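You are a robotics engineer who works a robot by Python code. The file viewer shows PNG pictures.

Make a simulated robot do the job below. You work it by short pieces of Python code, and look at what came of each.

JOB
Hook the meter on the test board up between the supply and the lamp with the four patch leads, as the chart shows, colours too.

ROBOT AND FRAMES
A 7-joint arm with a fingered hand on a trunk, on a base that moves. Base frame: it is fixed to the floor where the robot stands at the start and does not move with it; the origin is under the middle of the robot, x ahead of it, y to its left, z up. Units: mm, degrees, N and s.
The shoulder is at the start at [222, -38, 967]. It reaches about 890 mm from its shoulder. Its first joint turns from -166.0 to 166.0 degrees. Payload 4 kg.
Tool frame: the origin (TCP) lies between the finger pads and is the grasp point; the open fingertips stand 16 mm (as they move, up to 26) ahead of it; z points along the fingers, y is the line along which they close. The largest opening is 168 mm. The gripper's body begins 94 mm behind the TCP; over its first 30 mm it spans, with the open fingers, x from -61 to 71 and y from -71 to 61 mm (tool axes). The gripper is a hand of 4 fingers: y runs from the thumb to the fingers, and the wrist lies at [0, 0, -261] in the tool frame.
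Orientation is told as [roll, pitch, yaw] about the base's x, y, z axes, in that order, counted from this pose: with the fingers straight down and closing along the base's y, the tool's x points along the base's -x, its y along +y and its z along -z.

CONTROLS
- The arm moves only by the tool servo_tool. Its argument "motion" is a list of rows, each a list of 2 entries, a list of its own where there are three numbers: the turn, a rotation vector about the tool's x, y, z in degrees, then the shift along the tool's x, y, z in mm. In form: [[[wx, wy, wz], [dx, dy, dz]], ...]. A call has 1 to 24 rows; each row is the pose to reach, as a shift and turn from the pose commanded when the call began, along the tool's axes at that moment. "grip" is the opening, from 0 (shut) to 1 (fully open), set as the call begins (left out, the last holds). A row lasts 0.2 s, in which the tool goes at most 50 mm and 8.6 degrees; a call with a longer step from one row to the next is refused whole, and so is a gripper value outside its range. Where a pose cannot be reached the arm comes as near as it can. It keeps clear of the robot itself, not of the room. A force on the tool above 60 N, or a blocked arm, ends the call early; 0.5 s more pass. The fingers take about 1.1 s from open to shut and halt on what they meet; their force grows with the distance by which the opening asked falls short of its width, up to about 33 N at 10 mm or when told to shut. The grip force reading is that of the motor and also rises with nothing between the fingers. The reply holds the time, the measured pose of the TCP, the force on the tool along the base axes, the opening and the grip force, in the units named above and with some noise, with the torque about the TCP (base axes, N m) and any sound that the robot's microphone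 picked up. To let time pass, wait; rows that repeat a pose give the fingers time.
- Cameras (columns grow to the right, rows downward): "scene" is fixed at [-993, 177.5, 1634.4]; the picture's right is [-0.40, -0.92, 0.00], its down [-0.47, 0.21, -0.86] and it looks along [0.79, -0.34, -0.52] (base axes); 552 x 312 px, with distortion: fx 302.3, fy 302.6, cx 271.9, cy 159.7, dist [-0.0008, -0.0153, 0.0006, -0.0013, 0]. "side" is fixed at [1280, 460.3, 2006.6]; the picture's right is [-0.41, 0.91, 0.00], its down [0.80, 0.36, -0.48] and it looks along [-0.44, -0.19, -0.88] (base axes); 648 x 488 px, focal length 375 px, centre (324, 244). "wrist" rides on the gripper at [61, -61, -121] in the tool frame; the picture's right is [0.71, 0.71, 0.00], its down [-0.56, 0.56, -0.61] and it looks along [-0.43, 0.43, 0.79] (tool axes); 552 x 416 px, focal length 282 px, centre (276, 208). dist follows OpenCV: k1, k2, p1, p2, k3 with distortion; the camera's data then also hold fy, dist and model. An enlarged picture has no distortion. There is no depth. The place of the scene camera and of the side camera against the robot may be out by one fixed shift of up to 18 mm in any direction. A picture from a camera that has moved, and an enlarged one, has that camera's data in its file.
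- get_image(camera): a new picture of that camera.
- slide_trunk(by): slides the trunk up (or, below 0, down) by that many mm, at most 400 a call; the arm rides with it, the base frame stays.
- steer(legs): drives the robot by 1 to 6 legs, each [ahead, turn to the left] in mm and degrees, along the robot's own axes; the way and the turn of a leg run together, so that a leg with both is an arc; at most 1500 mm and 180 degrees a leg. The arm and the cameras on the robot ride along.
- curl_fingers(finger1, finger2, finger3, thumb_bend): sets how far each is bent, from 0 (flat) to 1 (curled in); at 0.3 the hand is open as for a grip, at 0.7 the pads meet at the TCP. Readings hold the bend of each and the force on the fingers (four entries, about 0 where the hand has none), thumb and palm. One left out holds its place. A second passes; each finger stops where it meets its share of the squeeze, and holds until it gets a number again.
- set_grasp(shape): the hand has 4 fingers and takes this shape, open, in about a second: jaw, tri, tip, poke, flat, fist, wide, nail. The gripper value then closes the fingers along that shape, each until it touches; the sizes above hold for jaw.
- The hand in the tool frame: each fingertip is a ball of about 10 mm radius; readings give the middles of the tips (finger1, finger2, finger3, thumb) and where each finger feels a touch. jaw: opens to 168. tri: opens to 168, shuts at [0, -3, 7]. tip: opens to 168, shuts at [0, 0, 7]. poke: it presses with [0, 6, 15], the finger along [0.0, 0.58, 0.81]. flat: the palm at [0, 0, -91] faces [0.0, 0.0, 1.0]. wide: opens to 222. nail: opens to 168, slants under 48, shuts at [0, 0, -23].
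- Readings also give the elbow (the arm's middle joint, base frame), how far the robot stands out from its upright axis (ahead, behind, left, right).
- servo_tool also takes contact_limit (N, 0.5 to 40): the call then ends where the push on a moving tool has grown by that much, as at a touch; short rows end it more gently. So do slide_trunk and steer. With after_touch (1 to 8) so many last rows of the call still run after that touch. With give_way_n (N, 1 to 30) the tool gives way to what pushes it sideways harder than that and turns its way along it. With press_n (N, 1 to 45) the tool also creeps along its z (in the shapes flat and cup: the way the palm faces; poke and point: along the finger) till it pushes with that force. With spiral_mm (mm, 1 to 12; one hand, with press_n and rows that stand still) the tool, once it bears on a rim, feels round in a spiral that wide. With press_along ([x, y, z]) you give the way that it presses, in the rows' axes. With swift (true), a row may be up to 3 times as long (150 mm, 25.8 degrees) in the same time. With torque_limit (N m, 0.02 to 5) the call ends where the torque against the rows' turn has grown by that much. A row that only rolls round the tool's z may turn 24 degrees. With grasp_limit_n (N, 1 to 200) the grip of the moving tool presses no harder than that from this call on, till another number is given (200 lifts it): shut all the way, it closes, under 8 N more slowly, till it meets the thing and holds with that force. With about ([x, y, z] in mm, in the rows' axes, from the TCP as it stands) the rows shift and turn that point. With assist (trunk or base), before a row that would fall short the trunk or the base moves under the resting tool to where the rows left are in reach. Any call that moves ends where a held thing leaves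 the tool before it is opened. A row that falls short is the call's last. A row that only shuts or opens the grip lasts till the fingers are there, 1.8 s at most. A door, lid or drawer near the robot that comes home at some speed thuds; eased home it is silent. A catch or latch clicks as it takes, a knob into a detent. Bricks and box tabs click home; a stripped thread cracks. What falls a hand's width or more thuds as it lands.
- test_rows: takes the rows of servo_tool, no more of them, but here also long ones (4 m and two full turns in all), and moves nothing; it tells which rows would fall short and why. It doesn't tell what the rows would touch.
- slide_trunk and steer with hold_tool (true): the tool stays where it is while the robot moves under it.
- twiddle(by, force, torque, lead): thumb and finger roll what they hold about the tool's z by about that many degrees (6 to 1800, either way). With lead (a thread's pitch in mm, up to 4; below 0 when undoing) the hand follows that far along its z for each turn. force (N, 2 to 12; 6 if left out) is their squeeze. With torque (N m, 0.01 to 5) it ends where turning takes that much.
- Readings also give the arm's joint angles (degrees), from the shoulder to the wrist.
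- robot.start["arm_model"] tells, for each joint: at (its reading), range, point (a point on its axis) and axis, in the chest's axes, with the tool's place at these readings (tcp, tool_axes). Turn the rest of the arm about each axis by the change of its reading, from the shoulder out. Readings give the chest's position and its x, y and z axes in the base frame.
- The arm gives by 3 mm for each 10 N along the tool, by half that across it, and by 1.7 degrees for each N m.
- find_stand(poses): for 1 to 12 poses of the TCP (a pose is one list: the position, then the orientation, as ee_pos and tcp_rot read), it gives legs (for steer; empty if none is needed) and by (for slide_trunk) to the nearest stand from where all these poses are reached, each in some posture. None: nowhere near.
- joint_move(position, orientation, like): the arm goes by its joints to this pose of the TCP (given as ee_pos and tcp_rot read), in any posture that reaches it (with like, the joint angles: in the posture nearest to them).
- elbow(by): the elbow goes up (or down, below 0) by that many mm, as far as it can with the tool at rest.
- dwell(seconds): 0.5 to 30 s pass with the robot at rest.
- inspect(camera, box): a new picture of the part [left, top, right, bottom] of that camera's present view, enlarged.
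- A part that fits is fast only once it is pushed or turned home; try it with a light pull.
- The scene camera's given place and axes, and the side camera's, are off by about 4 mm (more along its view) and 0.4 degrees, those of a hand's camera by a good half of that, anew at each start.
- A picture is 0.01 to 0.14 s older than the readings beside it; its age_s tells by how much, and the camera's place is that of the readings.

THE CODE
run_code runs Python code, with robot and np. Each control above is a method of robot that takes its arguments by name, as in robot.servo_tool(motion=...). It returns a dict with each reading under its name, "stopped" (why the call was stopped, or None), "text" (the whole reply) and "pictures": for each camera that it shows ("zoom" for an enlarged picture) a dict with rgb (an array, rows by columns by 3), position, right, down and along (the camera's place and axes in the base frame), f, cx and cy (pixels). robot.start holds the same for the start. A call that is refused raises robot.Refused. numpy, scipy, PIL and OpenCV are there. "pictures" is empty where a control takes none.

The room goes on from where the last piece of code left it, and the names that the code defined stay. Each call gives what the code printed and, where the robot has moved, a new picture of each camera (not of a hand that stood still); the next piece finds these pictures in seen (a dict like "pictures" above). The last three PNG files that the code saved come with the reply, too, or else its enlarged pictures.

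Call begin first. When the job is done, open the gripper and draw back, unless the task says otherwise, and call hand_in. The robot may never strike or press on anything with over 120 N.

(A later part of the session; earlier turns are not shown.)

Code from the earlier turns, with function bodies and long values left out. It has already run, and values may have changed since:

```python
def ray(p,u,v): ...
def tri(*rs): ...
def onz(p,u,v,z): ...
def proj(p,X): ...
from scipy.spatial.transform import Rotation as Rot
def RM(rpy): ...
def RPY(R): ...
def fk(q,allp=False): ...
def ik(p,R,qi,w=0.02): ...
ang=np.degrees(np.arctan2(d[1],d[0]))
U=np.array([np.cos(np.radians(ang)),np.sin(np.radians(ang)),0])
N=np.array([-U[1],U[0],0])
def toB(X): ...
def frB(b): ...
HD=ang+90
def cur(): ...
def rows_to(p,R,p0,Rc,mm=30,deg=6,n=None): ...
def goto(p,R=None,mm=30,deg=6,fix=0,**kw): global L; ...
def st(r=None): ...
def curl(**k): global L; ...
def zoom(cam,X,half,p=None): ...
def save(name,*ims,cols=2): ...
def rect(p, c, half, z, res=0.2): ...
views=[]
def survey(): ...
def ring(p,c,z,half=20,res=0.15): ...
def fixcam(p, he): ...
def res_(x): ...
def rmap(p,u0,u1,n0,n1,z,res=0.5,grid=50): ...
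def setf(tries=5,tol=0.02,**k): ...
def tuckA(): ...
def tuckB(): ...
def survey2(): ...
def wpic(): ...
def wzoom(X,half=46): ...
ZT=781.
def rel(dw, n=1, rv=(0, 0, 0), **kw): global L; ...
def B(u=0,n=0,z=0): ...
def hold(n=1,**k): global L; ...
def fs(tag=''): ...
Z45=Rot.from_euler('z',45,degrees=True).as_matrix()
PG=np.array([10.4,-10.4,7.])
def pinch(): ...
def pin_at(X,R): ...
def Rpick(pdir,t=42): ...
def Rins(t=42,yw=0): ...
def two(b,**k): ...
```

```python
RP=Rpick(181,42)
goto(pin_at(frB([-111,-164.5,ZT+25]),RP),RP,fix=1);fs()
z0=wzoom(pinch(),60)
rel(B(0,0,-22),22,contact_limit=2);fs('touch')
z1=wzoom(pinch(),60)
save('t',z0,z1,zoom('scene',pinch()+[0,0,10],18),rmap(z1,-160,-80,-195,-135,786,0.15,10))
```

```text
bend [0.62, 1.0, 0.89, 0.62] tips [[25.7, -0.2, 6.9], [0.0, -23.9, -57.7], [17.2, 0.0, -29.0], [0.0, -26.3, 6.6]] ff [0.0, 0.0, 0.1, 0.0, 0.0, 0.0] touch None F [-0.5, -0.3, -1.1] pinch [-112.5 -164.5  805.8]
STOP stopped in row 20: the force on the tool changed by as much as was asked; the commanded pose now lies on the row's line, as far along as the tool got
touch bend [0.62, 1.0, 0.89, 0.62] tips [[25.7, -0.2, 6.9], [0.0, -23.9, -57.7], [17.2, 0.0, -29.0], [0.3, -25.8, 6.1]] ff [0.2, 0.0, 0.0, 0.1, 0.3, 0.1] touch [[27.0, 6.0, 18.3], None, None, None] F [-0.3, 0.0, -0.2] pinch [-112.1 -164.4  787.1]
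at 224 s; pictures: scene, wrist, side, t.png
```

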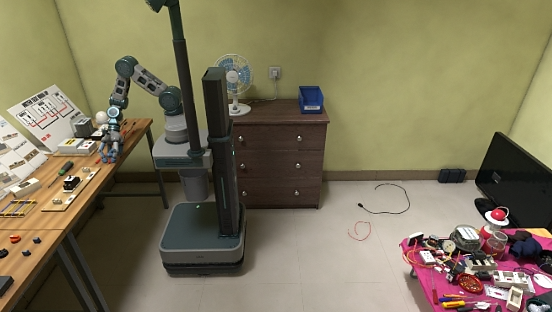

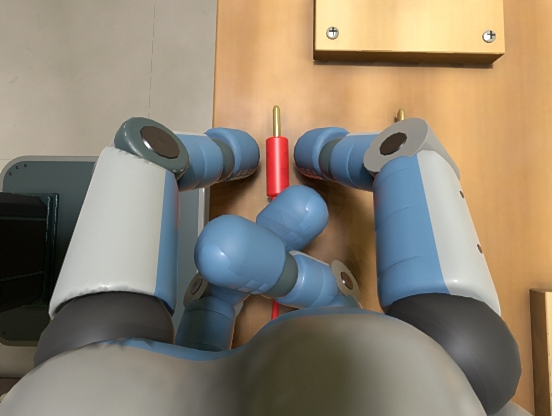

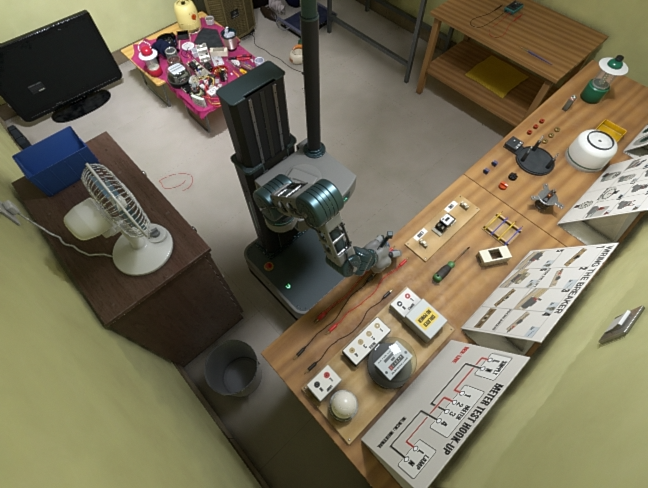

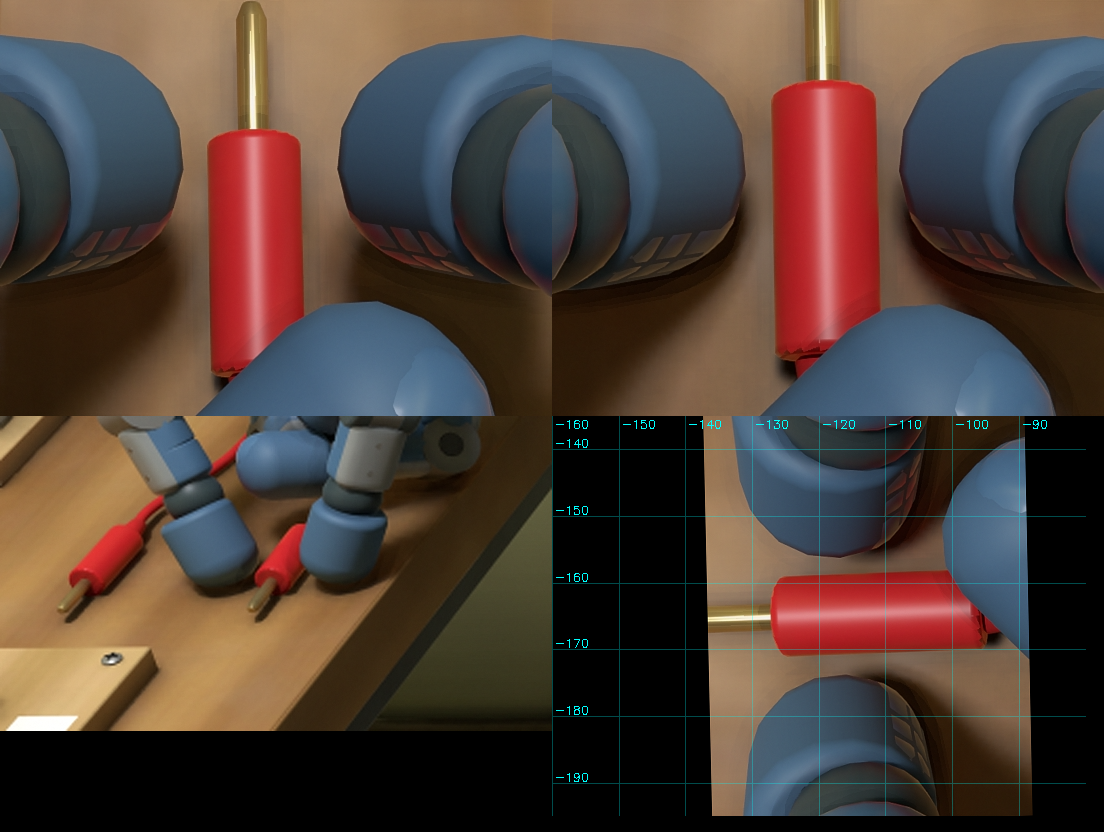

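```python
rel(B(0,0,2),1);rel(B(4.5,0.3,0),2);rel(B(0,0,-0.8),1,grasp_limit_n=15);fs()
ims=[]
for b in [0.645,0.66,0.68]:
    two(b);fs(b)
ims+=[wzoom(pinch(),60),zoom('scene',pinch(),16)]
save('t',*ims)
```

```text
bend [0.62, 1.0, 0.89, 0.62] tips [[25.7, -0.2, 6.9], [0.0, -23.9, -57.7], [17.2, 0.0, -29.0], [-0.1, -27.4, 6.9]] ff [0.0, 0.1, 0.0, 0.0, 0.0, 0.1] touch None F [-0.2, -0.1, 0.6] pinch [-107.9 -165.1  790.3]
0.645 bend [0.64, 1.0, 0.89, 0.64] tips [[21.9, 0.4, 7.3], [0.4, -23.5, -57.7], [16.4, -0.1, -29.2], [0.1, -20.9, 6.5]] ff [0.1, 0.1, 0.0, 0.0, 2.3, 0.0] touch [None, None, None, [-5.5, -21.8, 17.0]] F [-0.22, 0.2, 1.1] pinch [-107.6 -165.   790.8]
0.66 bend [0.66, 1.0, 0.89, 0.65] tips [[19.2, 0.6, 6.3], [0.4, -23.5, -57.7], [16.4, -0.1, -29.2], [0.0, -17.0, 5.3]] ff [9.1, 0.0, 0.0, 0.0, 4.1, 0.0] touch [[16.4, 2.1, 13.6], None, None, [4.8, -11.8, 8.2]] F [-1.03, -0.98, 7.13] pinch [-108.3 -165.2  790.4]
0.68 bend [0.65, 1.0, 0.89, 0.68] tips [[18.1, -0.1, 8.5], [0.4, -23.5, -57.7], [16.4, -0.1, -29.2], [0.1, -15.6, 7.6]] ff [8.2, 0.0, 0.0, 0.0, 12.3, 0.0] touch [[11.7, -1.8, 9.8], None, None, [1.3, -14.5, 12.7]] F [0.47, -2.27, 11.06] pinch [-107.5 -165.   793.9]
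at 230 s; pictures: scene, wrist, side, t.png
```

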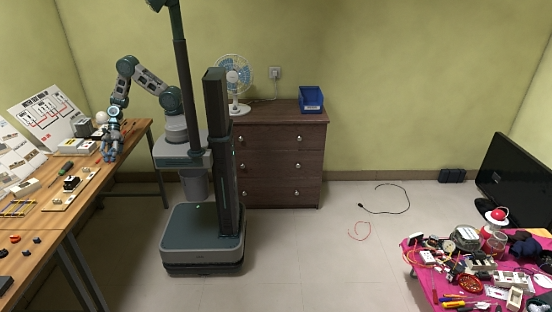

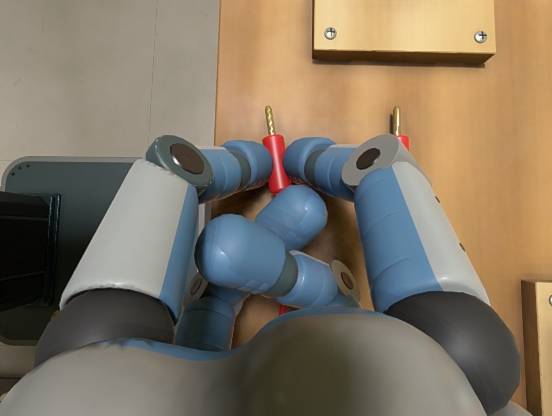

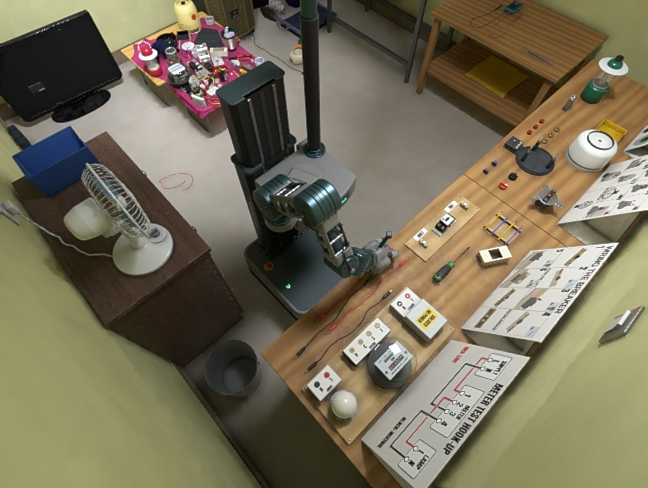

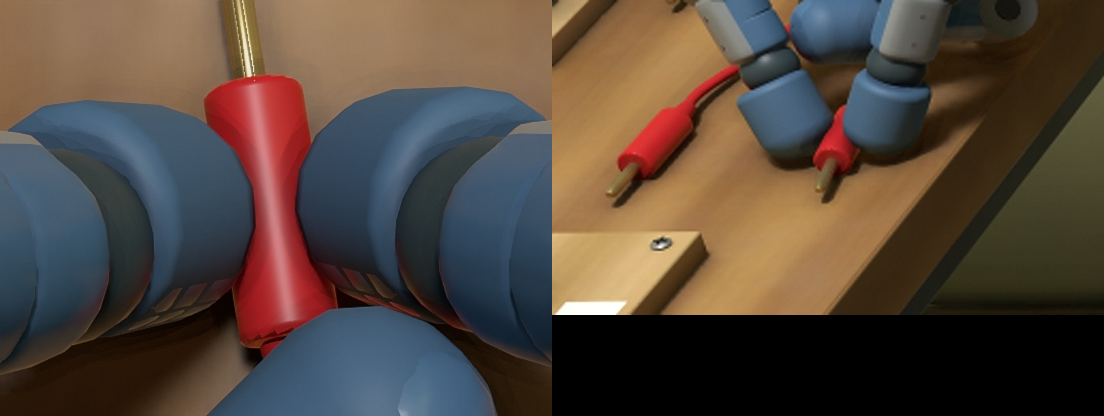

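```python
rel(B(0,0,5),5);fs()
rel(B(0,0,10),4);fs()
save('t',wzoom(pinch(),60),zoom('scene',pinch(),16))
```

```text
bend [0.65, 1.0, 0.89, 0.68] tips [[18.9, -0.4, 8.8], [0.4, -23.5, -57.7], [16.4, -0.1, -29.2], [0.2, -13.0, 5.7]] ff [8.9, 0.1, 0.0, 0.0, 10.4, 0.0] touch [[12.8, -1.6, 10.0], None, None, [4.9, -10.2, 11.0]] F [-0.9, -1.2, 2.8] pinch [-108.4 -164.1  794.1]
STOP stopped in row 4: the held thing left the tool; the commanded pose is now the measured one
 bend [0.67, 1.0, 0.88, 0.68] tips [[15.0, 0.9, 8.0], [0.4, -23.5, -57.7], [16.4, -0.1, -29.2], [-0.4, -14.0, 6.1]] ff [0.0, 0.0, 0.1, 0.0, 0.0, 0.0] touch None F [0.5, -0.2, 0.7] pinch [-108.1 -164.   801.7]
at 232 s; pictures: scene, wrist, side, t.png
```

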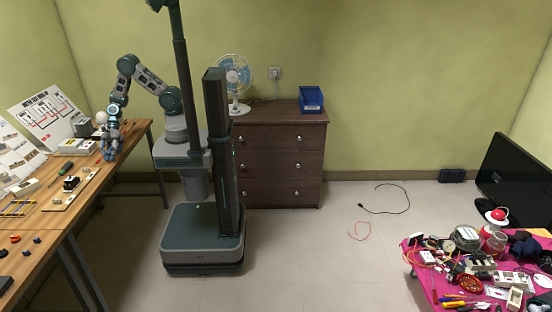

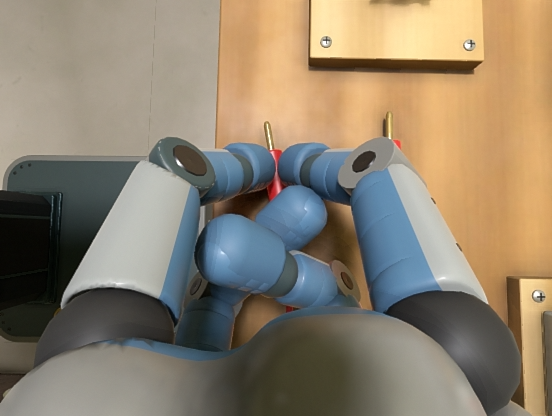

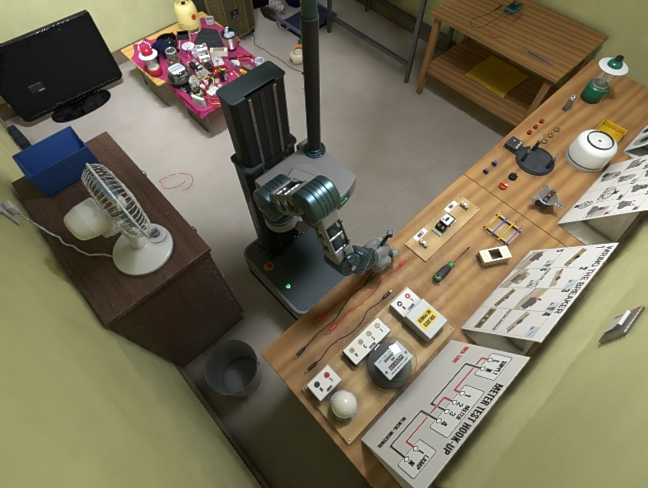

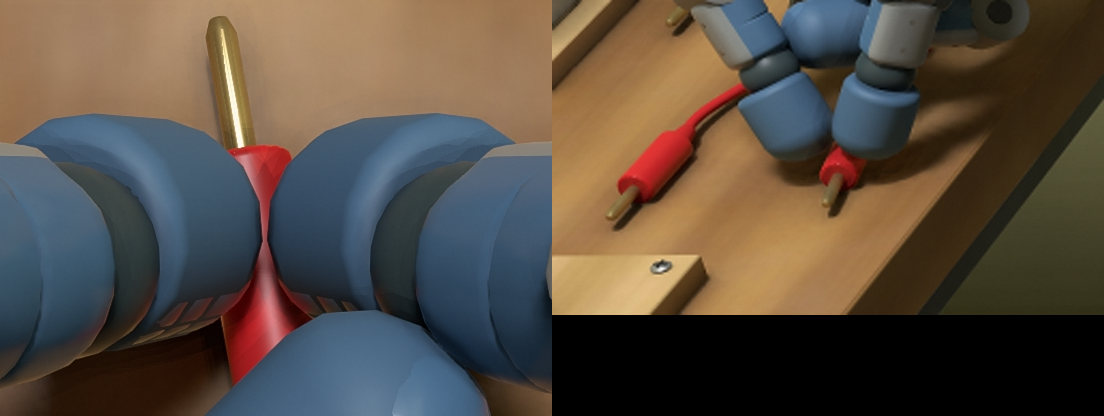

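```python
hold(1,grasp_limit_n=200)
two(.55)
goto(frB([-100,-150,880]),RM([0,0,HD-90]),deg=8);st()
setf(finger1=0.3,thumb_bend=0.3);setf(finger3=0.3);setf(finger2=0.3)
L=robot.set_grasp(shape='nail');hold(2,grip=0.14)
goto(frB([-110,-165,810]),RM([0,0,HD-90]));fs()
p=wpic()
save('t',rmap(p,-180,-40,-215,-115,785.3,0.25,10),zoom('scene',cur()[0],50))
```

```text
B [-100.7 -149.4  879.4] rot [-0.1, -0.2, -22.9] F [-0.1, 0.2, -0.9] q [49.1, -85.6, 12.6, 116.5, 0.1, 51.1, 36.8]
 bend [0.04, 0.72, 0.05, 0.49] tips [[124.4, 0.2, -13.1], [-0.1, 20.8, -22.8], [-123.4, -0.5, -13.7], [0.5, -20.6, -23.0]] ff [0.1, 0.0, 0.1, 0.0, 0.0, 0.0] touch None F [0.8, -0.5, 0.0] pinch [-119.7 -174.3  802.7]
at 251 s; pictures: scene, wrist, side, t.png
```

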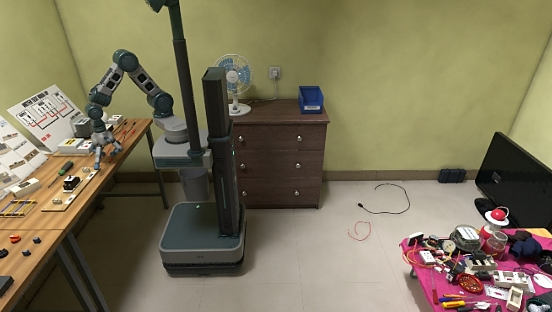

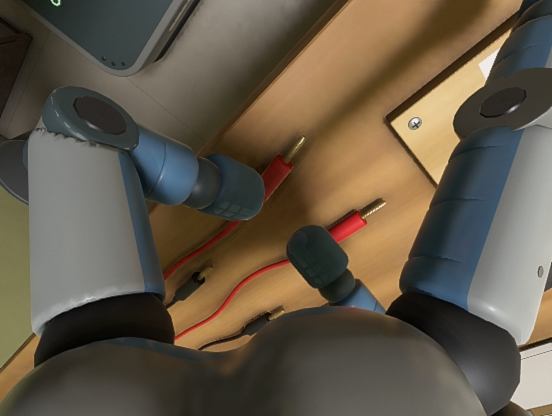

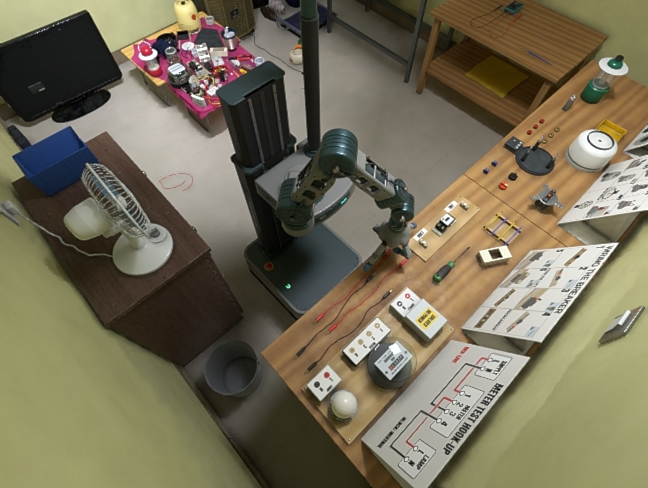

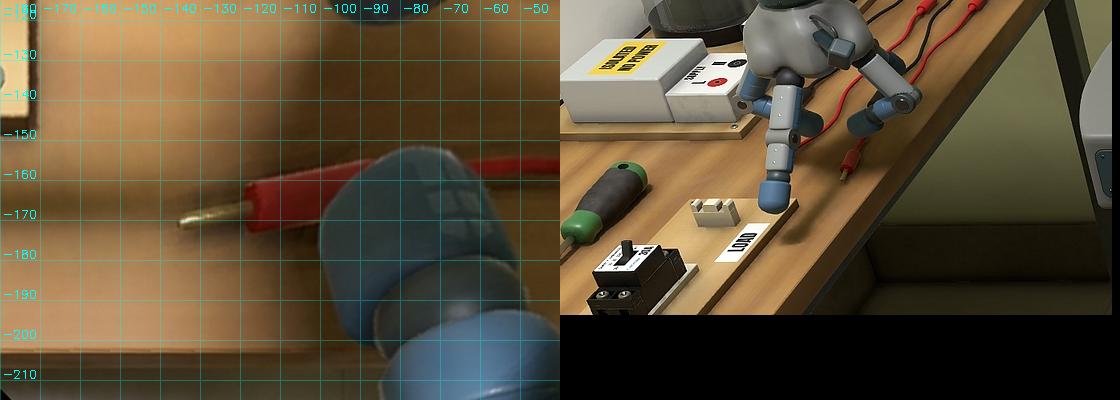

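```python
PG=np.array([0,0,-23.])
RN=RM([0,0,ang+181+180])
goto(pin_at(frB([-102,-164.3,779.3+30]),RN),RN,fix=1);fs()
rel(B(0,0,-24),24,contact_limit=3);fs('touch')
save('t',wzoom(pinch(),80),zoom('scene',pinch(),18),zoom('scene',pinch(),46))
```

```text
bend [0.04, 0.72, 0.05, 0.49] tips [[124.4, 0.2, -13.1], [-0.1, 20.8, -22.8], [-123.4, -0.5, -13.7], [0.5, -20.6, -23.0]] ff [0.0, 0.1, 0.1, 0.0, 0.0, 0.1] touch None F [1.0, 0.2, 0.1] pinch [-100.8 -164.9  810.1]
STOP stopped in row 14: the force on the tool changed by as much as was asked; the commanded pose now lies on the row's line, as far along as the tool got
touch bend [0.05, 0.72, 0.04, 0.49] tips [[123.7, -0.3, -13.4], [-0.1, 20.8, -22.8], [-124.7, -0.3, -12.5], [0.5, -20.6, -23.0]] ff [0.5, 0.0, 0.0, 0.1, 0.1, 0.0] touch [[124.3, 0.8, -5.7], None, None, None] F [-0.3, -0.2, 1.0] pinch [-100.4 -163.8  799. ]
at 256 s; pictures: scene, wrist, side, t.png
```

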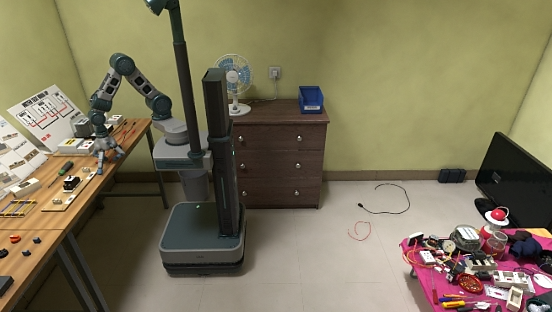

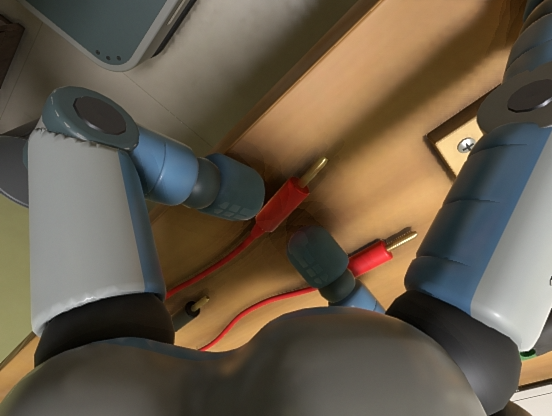

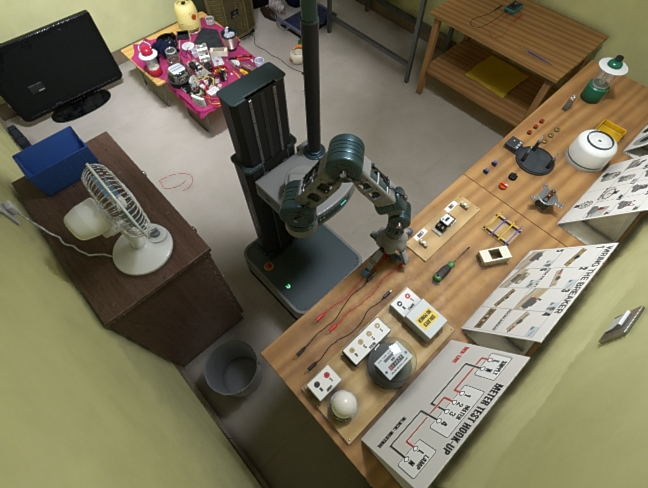

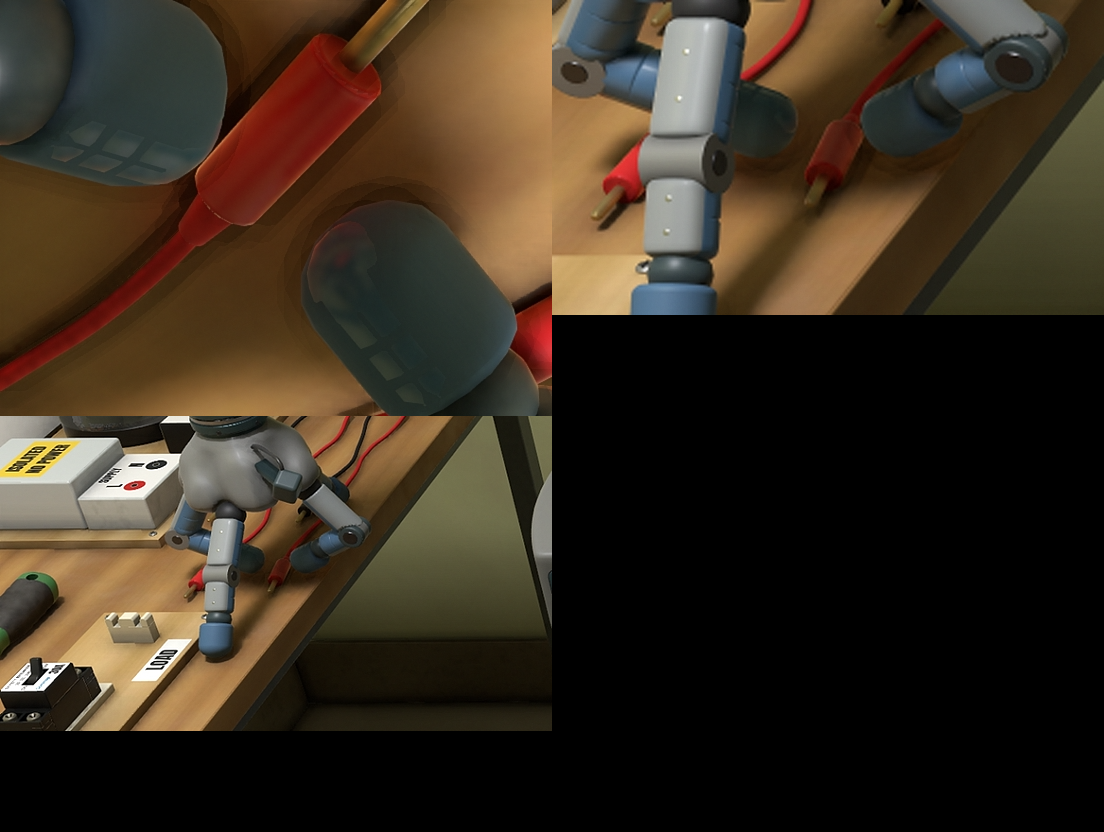

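```python
z1=wzoom(pinch(),80)
hold(5,press_n=3);fs('3N')
hold(5,press_n=8);fs('8N')
save('t',rmap(z1,-150,-70,-195,-135,786,0.15,10),zoom('scene',pinch(),18),zoom('scene',pinch(),46))
```

```text
3N bend [0.04, 0.72, 0.05, 0.49] tips [[124.1, 0.2, -12.3], [-0.1, 20.8, -22.8], [-123.4, 0.3, -12.9], [0.5, -20.6, -23.0]] ff [1.4, 0.0, 0.0, 0.0, 0.0, 0.1] touch [[124.2, -0.2, -4.0], None, None, None] F [-0.86, 0.59, 3.28] pinch [-100.1 -164.9  799.1]
8N bend [0.04, 0.72, 0.04, 0.49] tips [[125.3, -0.5, -13.9], [-0.1, 20.8, -22.8], [-125.2, 0.2, -13.8], [0.5, -20.6, -23.0]] ff [2.5, 0.0, 0.0, 0.0, 0.1, 0.1] touch [[125.2, -0.2, -6.1], None, None, None] F [-1.11, 0.12, 5.71] pinch [-101.2 -164.1  797.5]
at 259 s; pictures: scene, wrist, side, t.png
```

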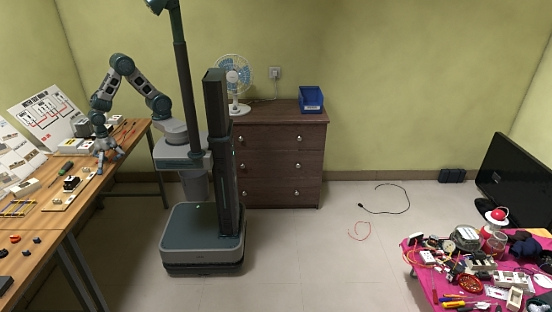

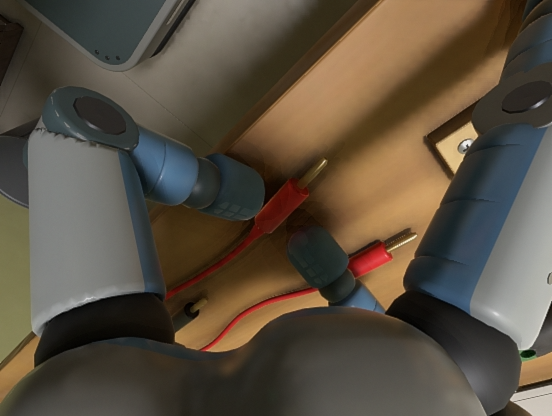

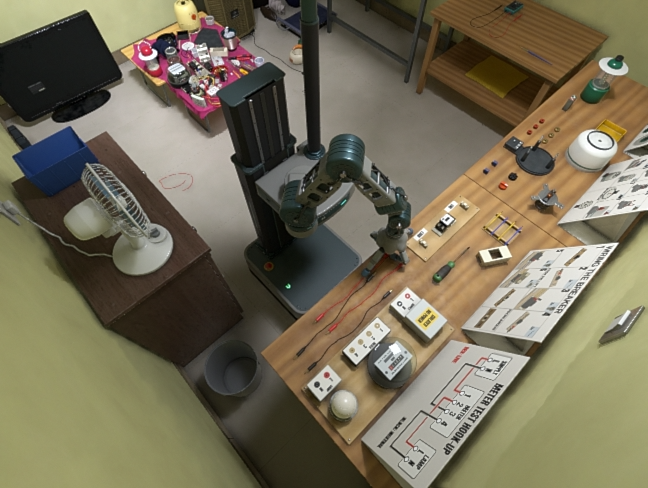

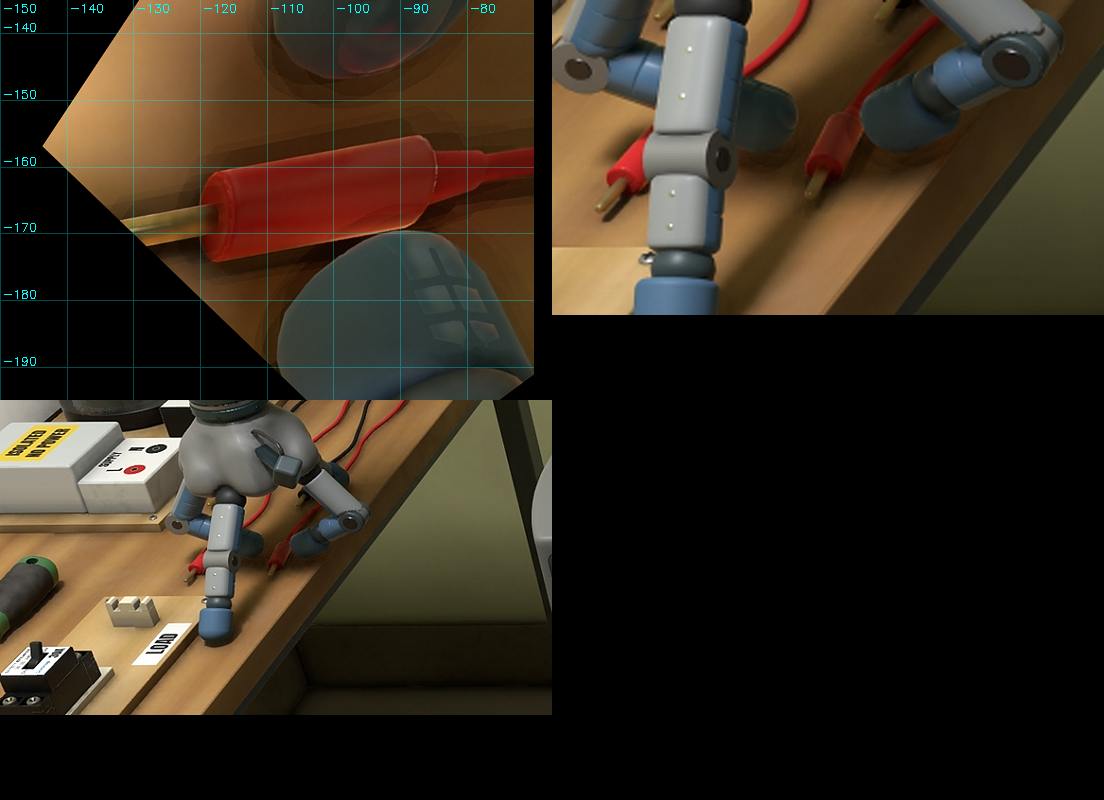

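```python
rel(B(0,0,25),3)
Rt=RM([0,-12,ang+181+180])
tipw=frB([-230,-178,779.3+20])
goto(tipw-Rt@np.array([124,0,-13.]),Rt);fs()
rel(B(0,0,-16),16,contact_limit=3);fs('touch')
rel(B(0,0,-2),2);hold(3);fs('pressed')
def tb(F): return np.array([F@U,F@N,F[2]])
for i in range(6):
    rel(B(0,1.5,0),1);hold(3);F=tb(np.array(L['mean force']));print(F,round(np.hypot(F[0],F[1])/F[2],2),L['touch'],toB(cur()[0]))
rel(B(0,0,30),4)
```

```text
short by 2.6 0.2 clock: 260.7
ee_pos: [599.2, 412.3, 814.1]
tcp_rot: [0.0, -11.8, -22.1]
wrist_force: [0.8, -0.2, 0.2]
ft_torque: [0.02, 0.06, -0.01]
finger_gap: 23.5
gripper_force: 0.1
shape: nail
bend: [0.05, 0.72, 0.04, 0.49]
finger forces: [0.0, 0.0, 0.1, 0.0, 0.0, 0.0]
fingertips: [[123.6, 0.0, -12.0], [-0.1, 2
 bend [0.05, 0.72, 0.04, 0.49] tips [[123.6, 0.0, -12.0], [-0.1, 20.8, -22.8], [-123.2, -0.1, -13.2], [0.5, -20.6, -23.0]] ff [0.0, 0.0, 0.1, 0.0, 0.0, 0.0] touch None F [0.8, -0.2, 0.2] pinch [-109.  -176.6  836.6]
STOP stopped in row 16: the force on the tool changed by as much as was asked; the commanded pose now lies on the row's line, as far along as the tool got
touch bend [0.01, 0.72, 0.04, 0.49] tips [[126.3, 0.7, -14.6], [-0.1, 20.8, -22.8], [-123.2, -0.1, -13.2], [0.5, -20.6, -23.0]] ff [1.2, 0.0, 0.1, 0.0, 0.0, 0.1] touch [[127.8, 0.0, -7.0], None, None, None] F [-0.1, 0.1, 1.7] pinch [-111.7 -175.7  821.8]
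pressed bend [0.05, 0.72, 0.04, 0.49] tips [[123.3, -0.3, -11.6], [-0.1, 20.8, -22.8], [-123.2, -0.1, -13.2], [0.5, -20.6, -23.0]] ff [5.1, 0.1, 0.0, 0.0, 0.1, 0.0] touch [[125.8, -0.7, -4.4], None, None, None] F [-0.13, -0.14, 5.04] pinch [-111.2 -175.5  821.4]
[ 1.1 -1.   5.1] 0.3 [[126.2, -0.3, -5.6], None, None, None] [-105.4 -174.2  797. ]
[ 0.2 -0.5  5.2] 0.1 [[125.2, -0.5, -4.9], None, None, None] [-104.5 -173.2  798.7]
[ 1.9 -0.8  5.4] 0.38 [[126.0, 0.7, -5.5], None, None, None] [-105.  -172.3  798.5]
[ 1.  -1.   4.5] 0.33 [[125.2, 0.2, -5.6], None, None, None] [-105.8 -169.8  798. ]
[-0.3 -1.   4.4] 0.24 [[126.0, -0.5, -6.3], None, None, None] [-106.7 -168.2  799.5]
[-0.2 -1.6  4.3] 0.38 [[126.3, 0.4, -6.6], None, None, None] [-104.7 -167.1  798.4]
at 278 s; pictures: scene, wrist, side
```

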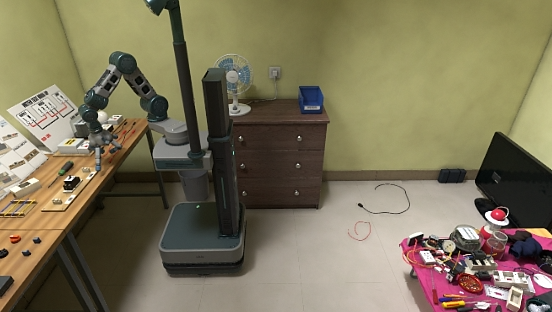

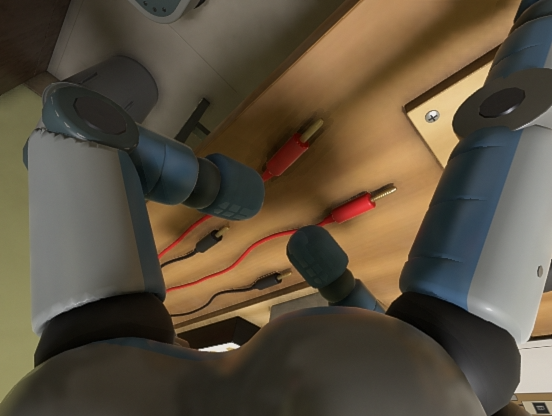

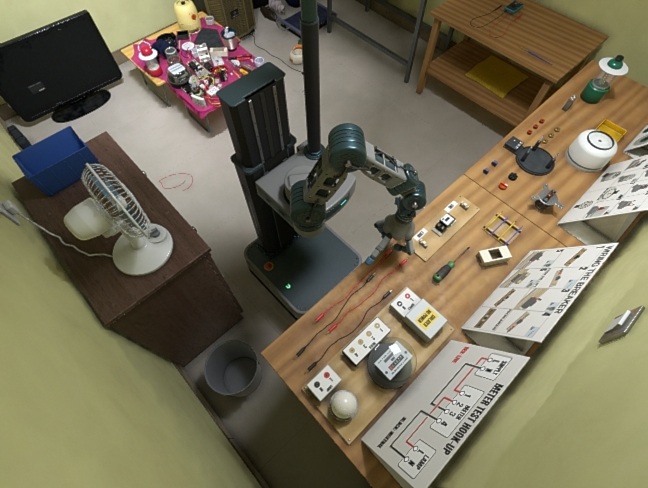

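```python
L=robot.set_grasp(shape='jaw')
setf(finger1=0.45,finger2=0.62,thumb_bend=0.5,finger3=0.12)
PG=np.array([0,0,7.])
def Rlev(pdir,g=4.5): return RM([0,g,ang+pdir+180])
RL=Rlev(190)
goto(pin_at(frB([-95,-163,779.3+45]),RL),RL,fix=1);fs()
z1=wzoom(frB([-108,-165,786]),70)
save('t',z1,rmap(z1,-150,-70,-195,-135,786,0.15,10))
```

```text
bend [0.45, 0.62, 0.12, 0.5] tips [[61.9, -0.3, 7.1], [0.4, 27.0, 7.5], [-115.9, 0.2, -6.7], [-0.6, -51.7, 7.4]] ff [0.1, 0.0, 0.0, 0.0, 0.0, 0.1] touch None F [-0.5, 0.7, -0.1] pinch [ -94.3 -163.5  822.6]
at 283 s; pictures: scene, wrist, side, t.png
```

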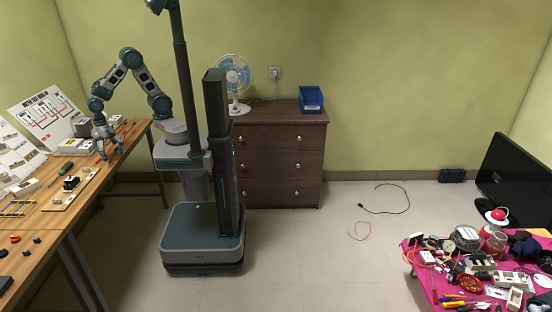

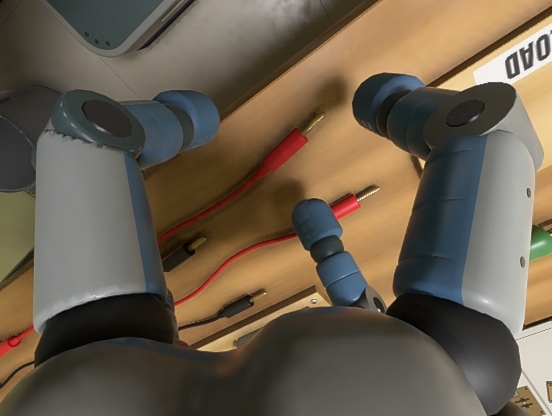

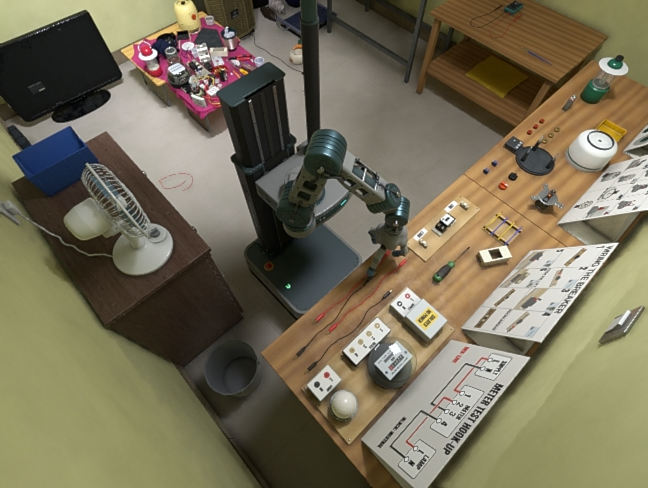

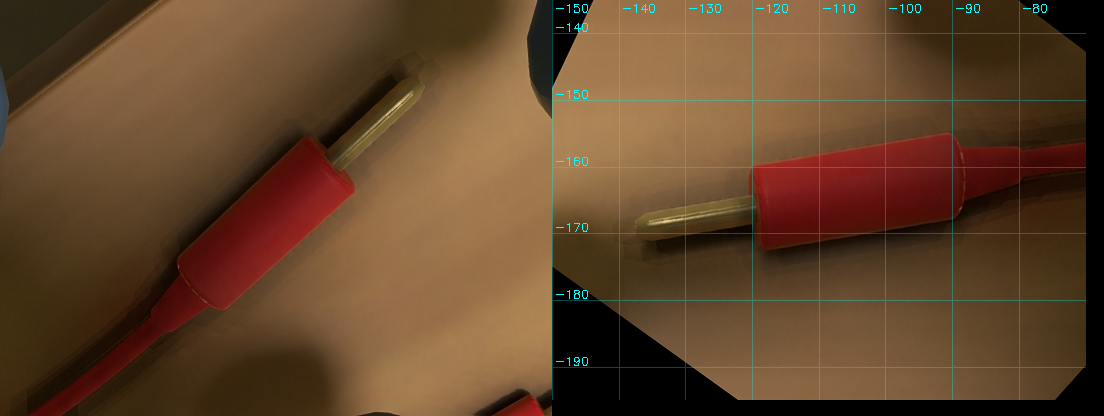

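```python
offs=np.array([v['pose'][1].T@(v['full']['position']-v['pose'][0]) for v in views]);CPOS=offs.mean(0);print(CPOS,offs.std(0))
CR=Rot.from_matrix([v['pose'][1].T@np.array([v['full']['right'],v['full']['down'],v['full']['along']]).T for v in views]).mean().as_matrix()
def cpose(p=None):
    p=p or robot.get_image(camera='wrist')['pictures']['wrist']
    Rc=np.array([p['right'],p['down'],p['along']]).T;R=Rot.from_matrix(Rc@CR.T).as_matrix()
    return p['position']-R@CPOS,R
def cpinch(): p,R=cpose();return p+R@PG
print(toB(cpinch()),toB(pinch()))
setf(finger1=0.59,finger2=0.655,thumb_bend=0.655,tol=0.008)
d=frB([-96.8,-162.3,779.3+24])-cpinch();rel(d,3);print(toB(cpinch()))
d=frB([-96.8,-162.3,779.3+22])-cpinch();rel(d,1);print(toB(cpinch()));fs()
z0=wzoom(frB([-108,-165,786]),70)
rel(B(0,0,-14),14,contact_limit=2);fs('touch');print(toB(cpinch()))
z1=wzoom(frB([-108,-165,786]),70)
save('t',z0,z1,zoom('scene',pinch(),18),zoom('side',pinch(),27))
```

```text
[  61.2  -60.8 -120.7] [1.  1.2 0.8]
[ -95.4 -163.7  823.7] [ -94.3 -163.5  822.6]
[ -95.6 -163.   801.9]
[ -97.1 -161.5  802.8]
 bend [0.59, 0.65, 0.12, 0.65] tips [[33.6, 0.0, 7.4], [-0.5, 19.9, 7.6], [-115.9, 0.2, -6.7], [0.2, -20.3, 7.3]] ff [0.1, 0.1, 0.0, 0.0, 0.0, 0.0] touch None F [-0.7, -0.6, 0.0] pinch [ -97.3 -161.1  802.8]
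STOP stopped in row 10: the force on the tool changed by as much as was asked; the commanded pose now lies on the row's line, as far along as the tool got
touch bend [0.59, 0.65, 0.11, 0.65] tips [[32.4, -0.1, 7.2], [-0.5, 19.9, 7.6], [-117.2, -0.1, -7.8], [0.2, -20.3, 7.3]] ff [0.3, 0.1, 0.5, 0.0, 0.0, 0.1] touch [[34.5, -1.4, 18.6], None, [-117.7, -0.5, 1.4], None] F [0.0, -0.6, 1.0] pinch [ -97.9 -161.8  795. ]
[ -98.  -161.5  795.3]
at 289 s; pictures: scene, wrist, side, t.png
```

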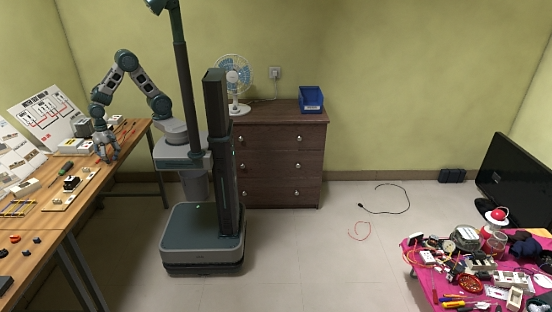

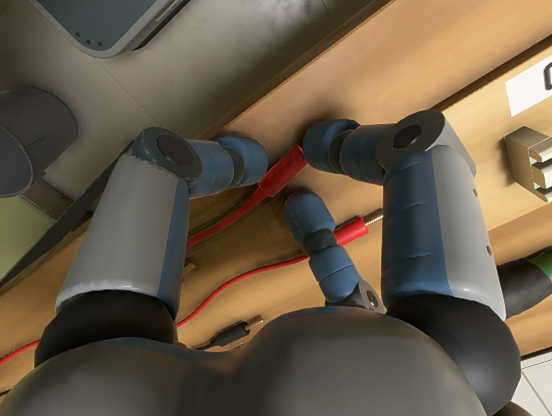

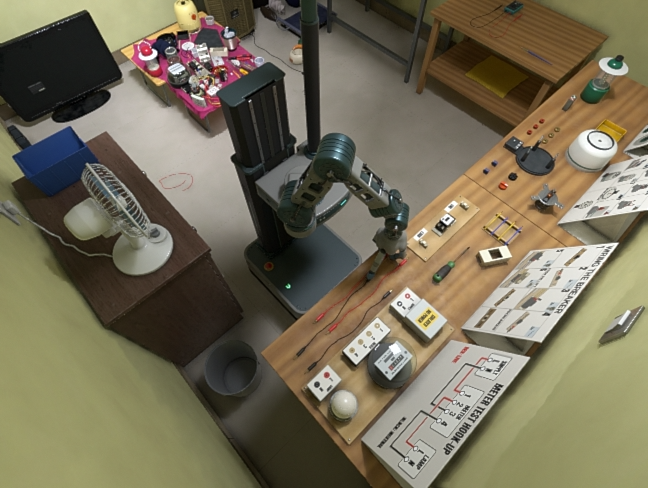

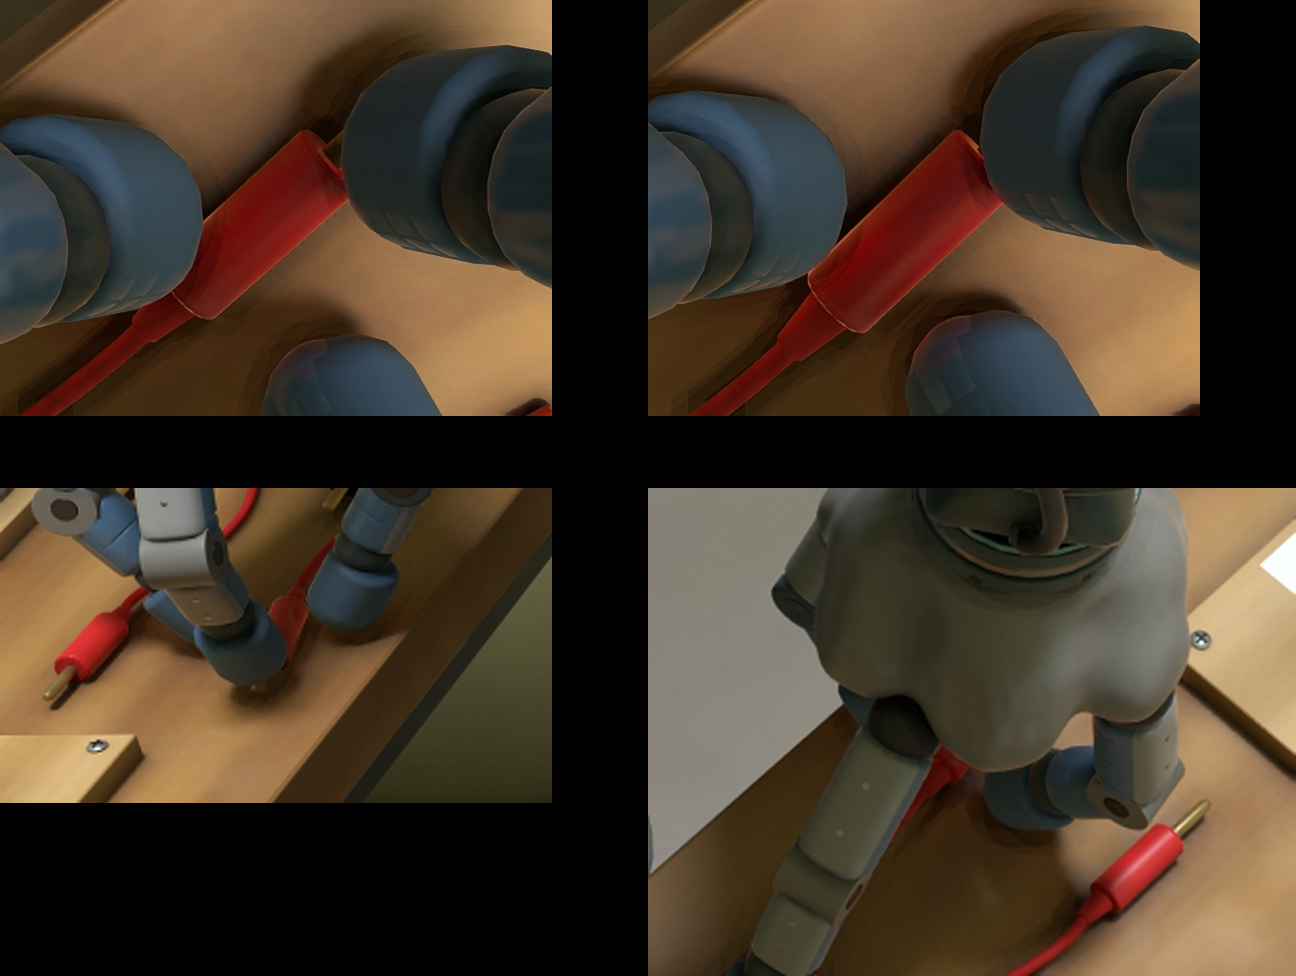

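```python
curl(finger3=0.0);curl(finger3=0.0);fs()
rel(B(0,0,-7),14,contact_limit=2);fs('touch');print(toB(cpinch()))
z1=wzoom(frB([-108,-165,786]),70)
save('t',z1,zoom('scene',pinch(),18))
```

```text
bend [0.59, 0.65, 0.0, 0.65] tips [[33.1, -0.2, 6.1], [-0.5, 19.9, 7.6], [-126.1, -0.5, -15.0], [0.2, -20.3, 7.3]] ff [0.3, 0.0, 0.1, 0.1, 0.0, 0.0] touch None F [-0.12, 0.18, 0.21] pinch [ -97.8 -161.7  795.1]
STOP stopped in row 6: the force on the tool changed by as much as was asked; the commanded pose now lies on the row's line, as far along as the tool got
touch bend [0.6, 0.65, 0.0, 0.65] tips [[31.6, 0.5, 6.6], [-0.5, 19.9, 7.6], [-126.1, -0.5, -15.0], [0.2, -20.3, 7.3]] ff [0.3, 0.0, 0.0, 0.0, 0.0, 0.0] touch None F [-0.5, -0.3, -0.4] pinch [ -98.2 -162.2  793.2]
[ -97.5 -161.4  791.8]
at 294 s; pictures: scene, wrist, side, t.png
```

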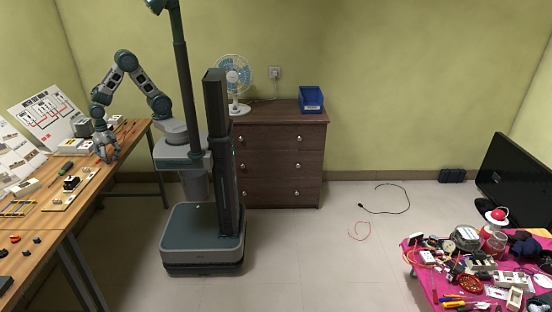

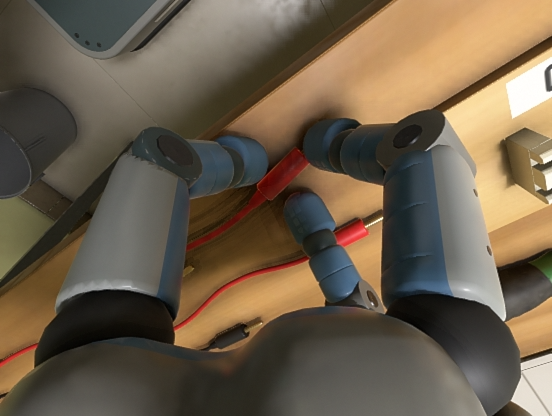

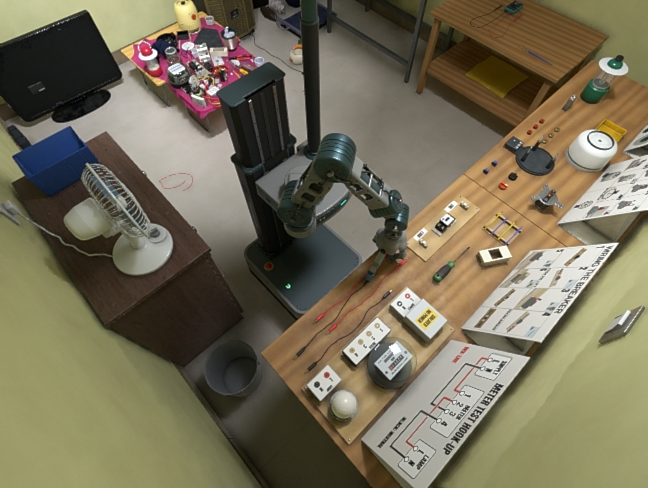

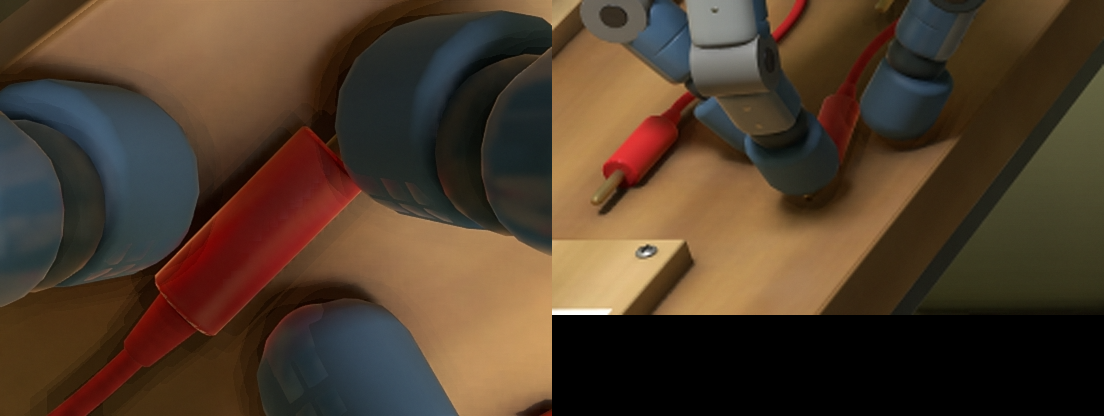

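```python
for i in range(6):
    rel(B(0,0,-0.6),1);hold(2);fs()
    if max(L['finger forces'])>1.2: break
print(toB(cpinch()))
z0=wzoom(frB([-108,-165,786]),70)
hold(1,grasp_limit_n=10)
for b in [0.675,0.69]:
    curl(finger2=b,thumb_bend=b);fs(b)
z1=wzoom(frB([-108,-165,786]),70)
save('t',z0,z1,zoom('scene',pinch(),18))
```

```text
bend [0.59, 0.65, 0.0, 0.65] tips [[32.9, 0.1, 7.4], [-0.5, 19.9, 7.6], [-126.1, -0.5, -15.0], [0.2, -20.3, 7.3]] ff [0.6, 0.0, 0.0, 0.1, 0.1, 0.0] touch [[35.1, 0.3, 16.9], None, None, None] F [-0.1, -0.03, 0.42] pinch [ -97.6 -161.2  791.9]
 bend [0.57, 0.65, 0.0, 0.65] tips [[35.1, -0.9, 7.4], [-0.5, 19.9, 7.6], [-126.1, -0.5, -15.0], [0.2, -20.3, 7.3]] ff [0.4, 0.0, 0.1, 0.0, 0.1, 0.0] touch None F [0.19, 0.08, 0.62] pinch [ -97.6 -161.3  791.8]
 bend [0.59, 0.65, 0.0, 0.65] tips [[31.9, -0.1, 7.6], [-0.5, 19.9, 7.6], [-126.1, -0.5, -15.0], [0.2, -20.3, 7.3]] ff [0.0, 0.0, 0.0, 0.0, 0.0, 0.1] touch None F [0.01, 0.09, -0.21] pinch [ -97.7 -161.3  791.7]
 bend [0.59, 0.65, 0.0, 0.66] tips [[33.0, 0.4, 7.5], [-0.5, 19.9, 7.6], [-126.1, -0.5, -15.0], [0.2, -20.3, 7.3]] ff [0.2, 0.0, 0.0, 0.0, 2.2, 0.0] touch [None, None, None, [-5.3, -19.9, 18.4]] F [-0.06, 0.09, 1.37] pinch [ -97.4 -160.4  791.9]
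[ -99.2 -161.9  791.5]
0.675 bend [0.59, 0.67, 0.0, 0.67] tips [[32.5, 0.3, 6.1], [0.6, 15.3, 7.5], [-126.1, -0.5, -15.0], [-0.2, -14.6, 6.6]] ff [0.3, 0.2, 0.0, 0.1, 0.0, 0.0] touch None F [-0.27, 0.01, 0.84] pinch [ -97.5 -160.2  791.3]
0.69 bend [0.59, 0.68, 0.0, 0.68] tips [[32.5, 0.3, 6.1], [0.0, 12.8, 7.8], [-126.1, -0.5, -15.0], [-0.5, -14.9, 6.6]] ff [0.0, 3.4, 0.0, 0.0, 2.8, 0.0] touch [None, [-2.8, 7.8, 12.1], None, [-2.2, -9.0, 11.6]] F [0.16, -0.48, 3.23] pinch [ -96.9 -160.9  791.7]
at 304 s; pictures: scene, wrist, side, t.png
```

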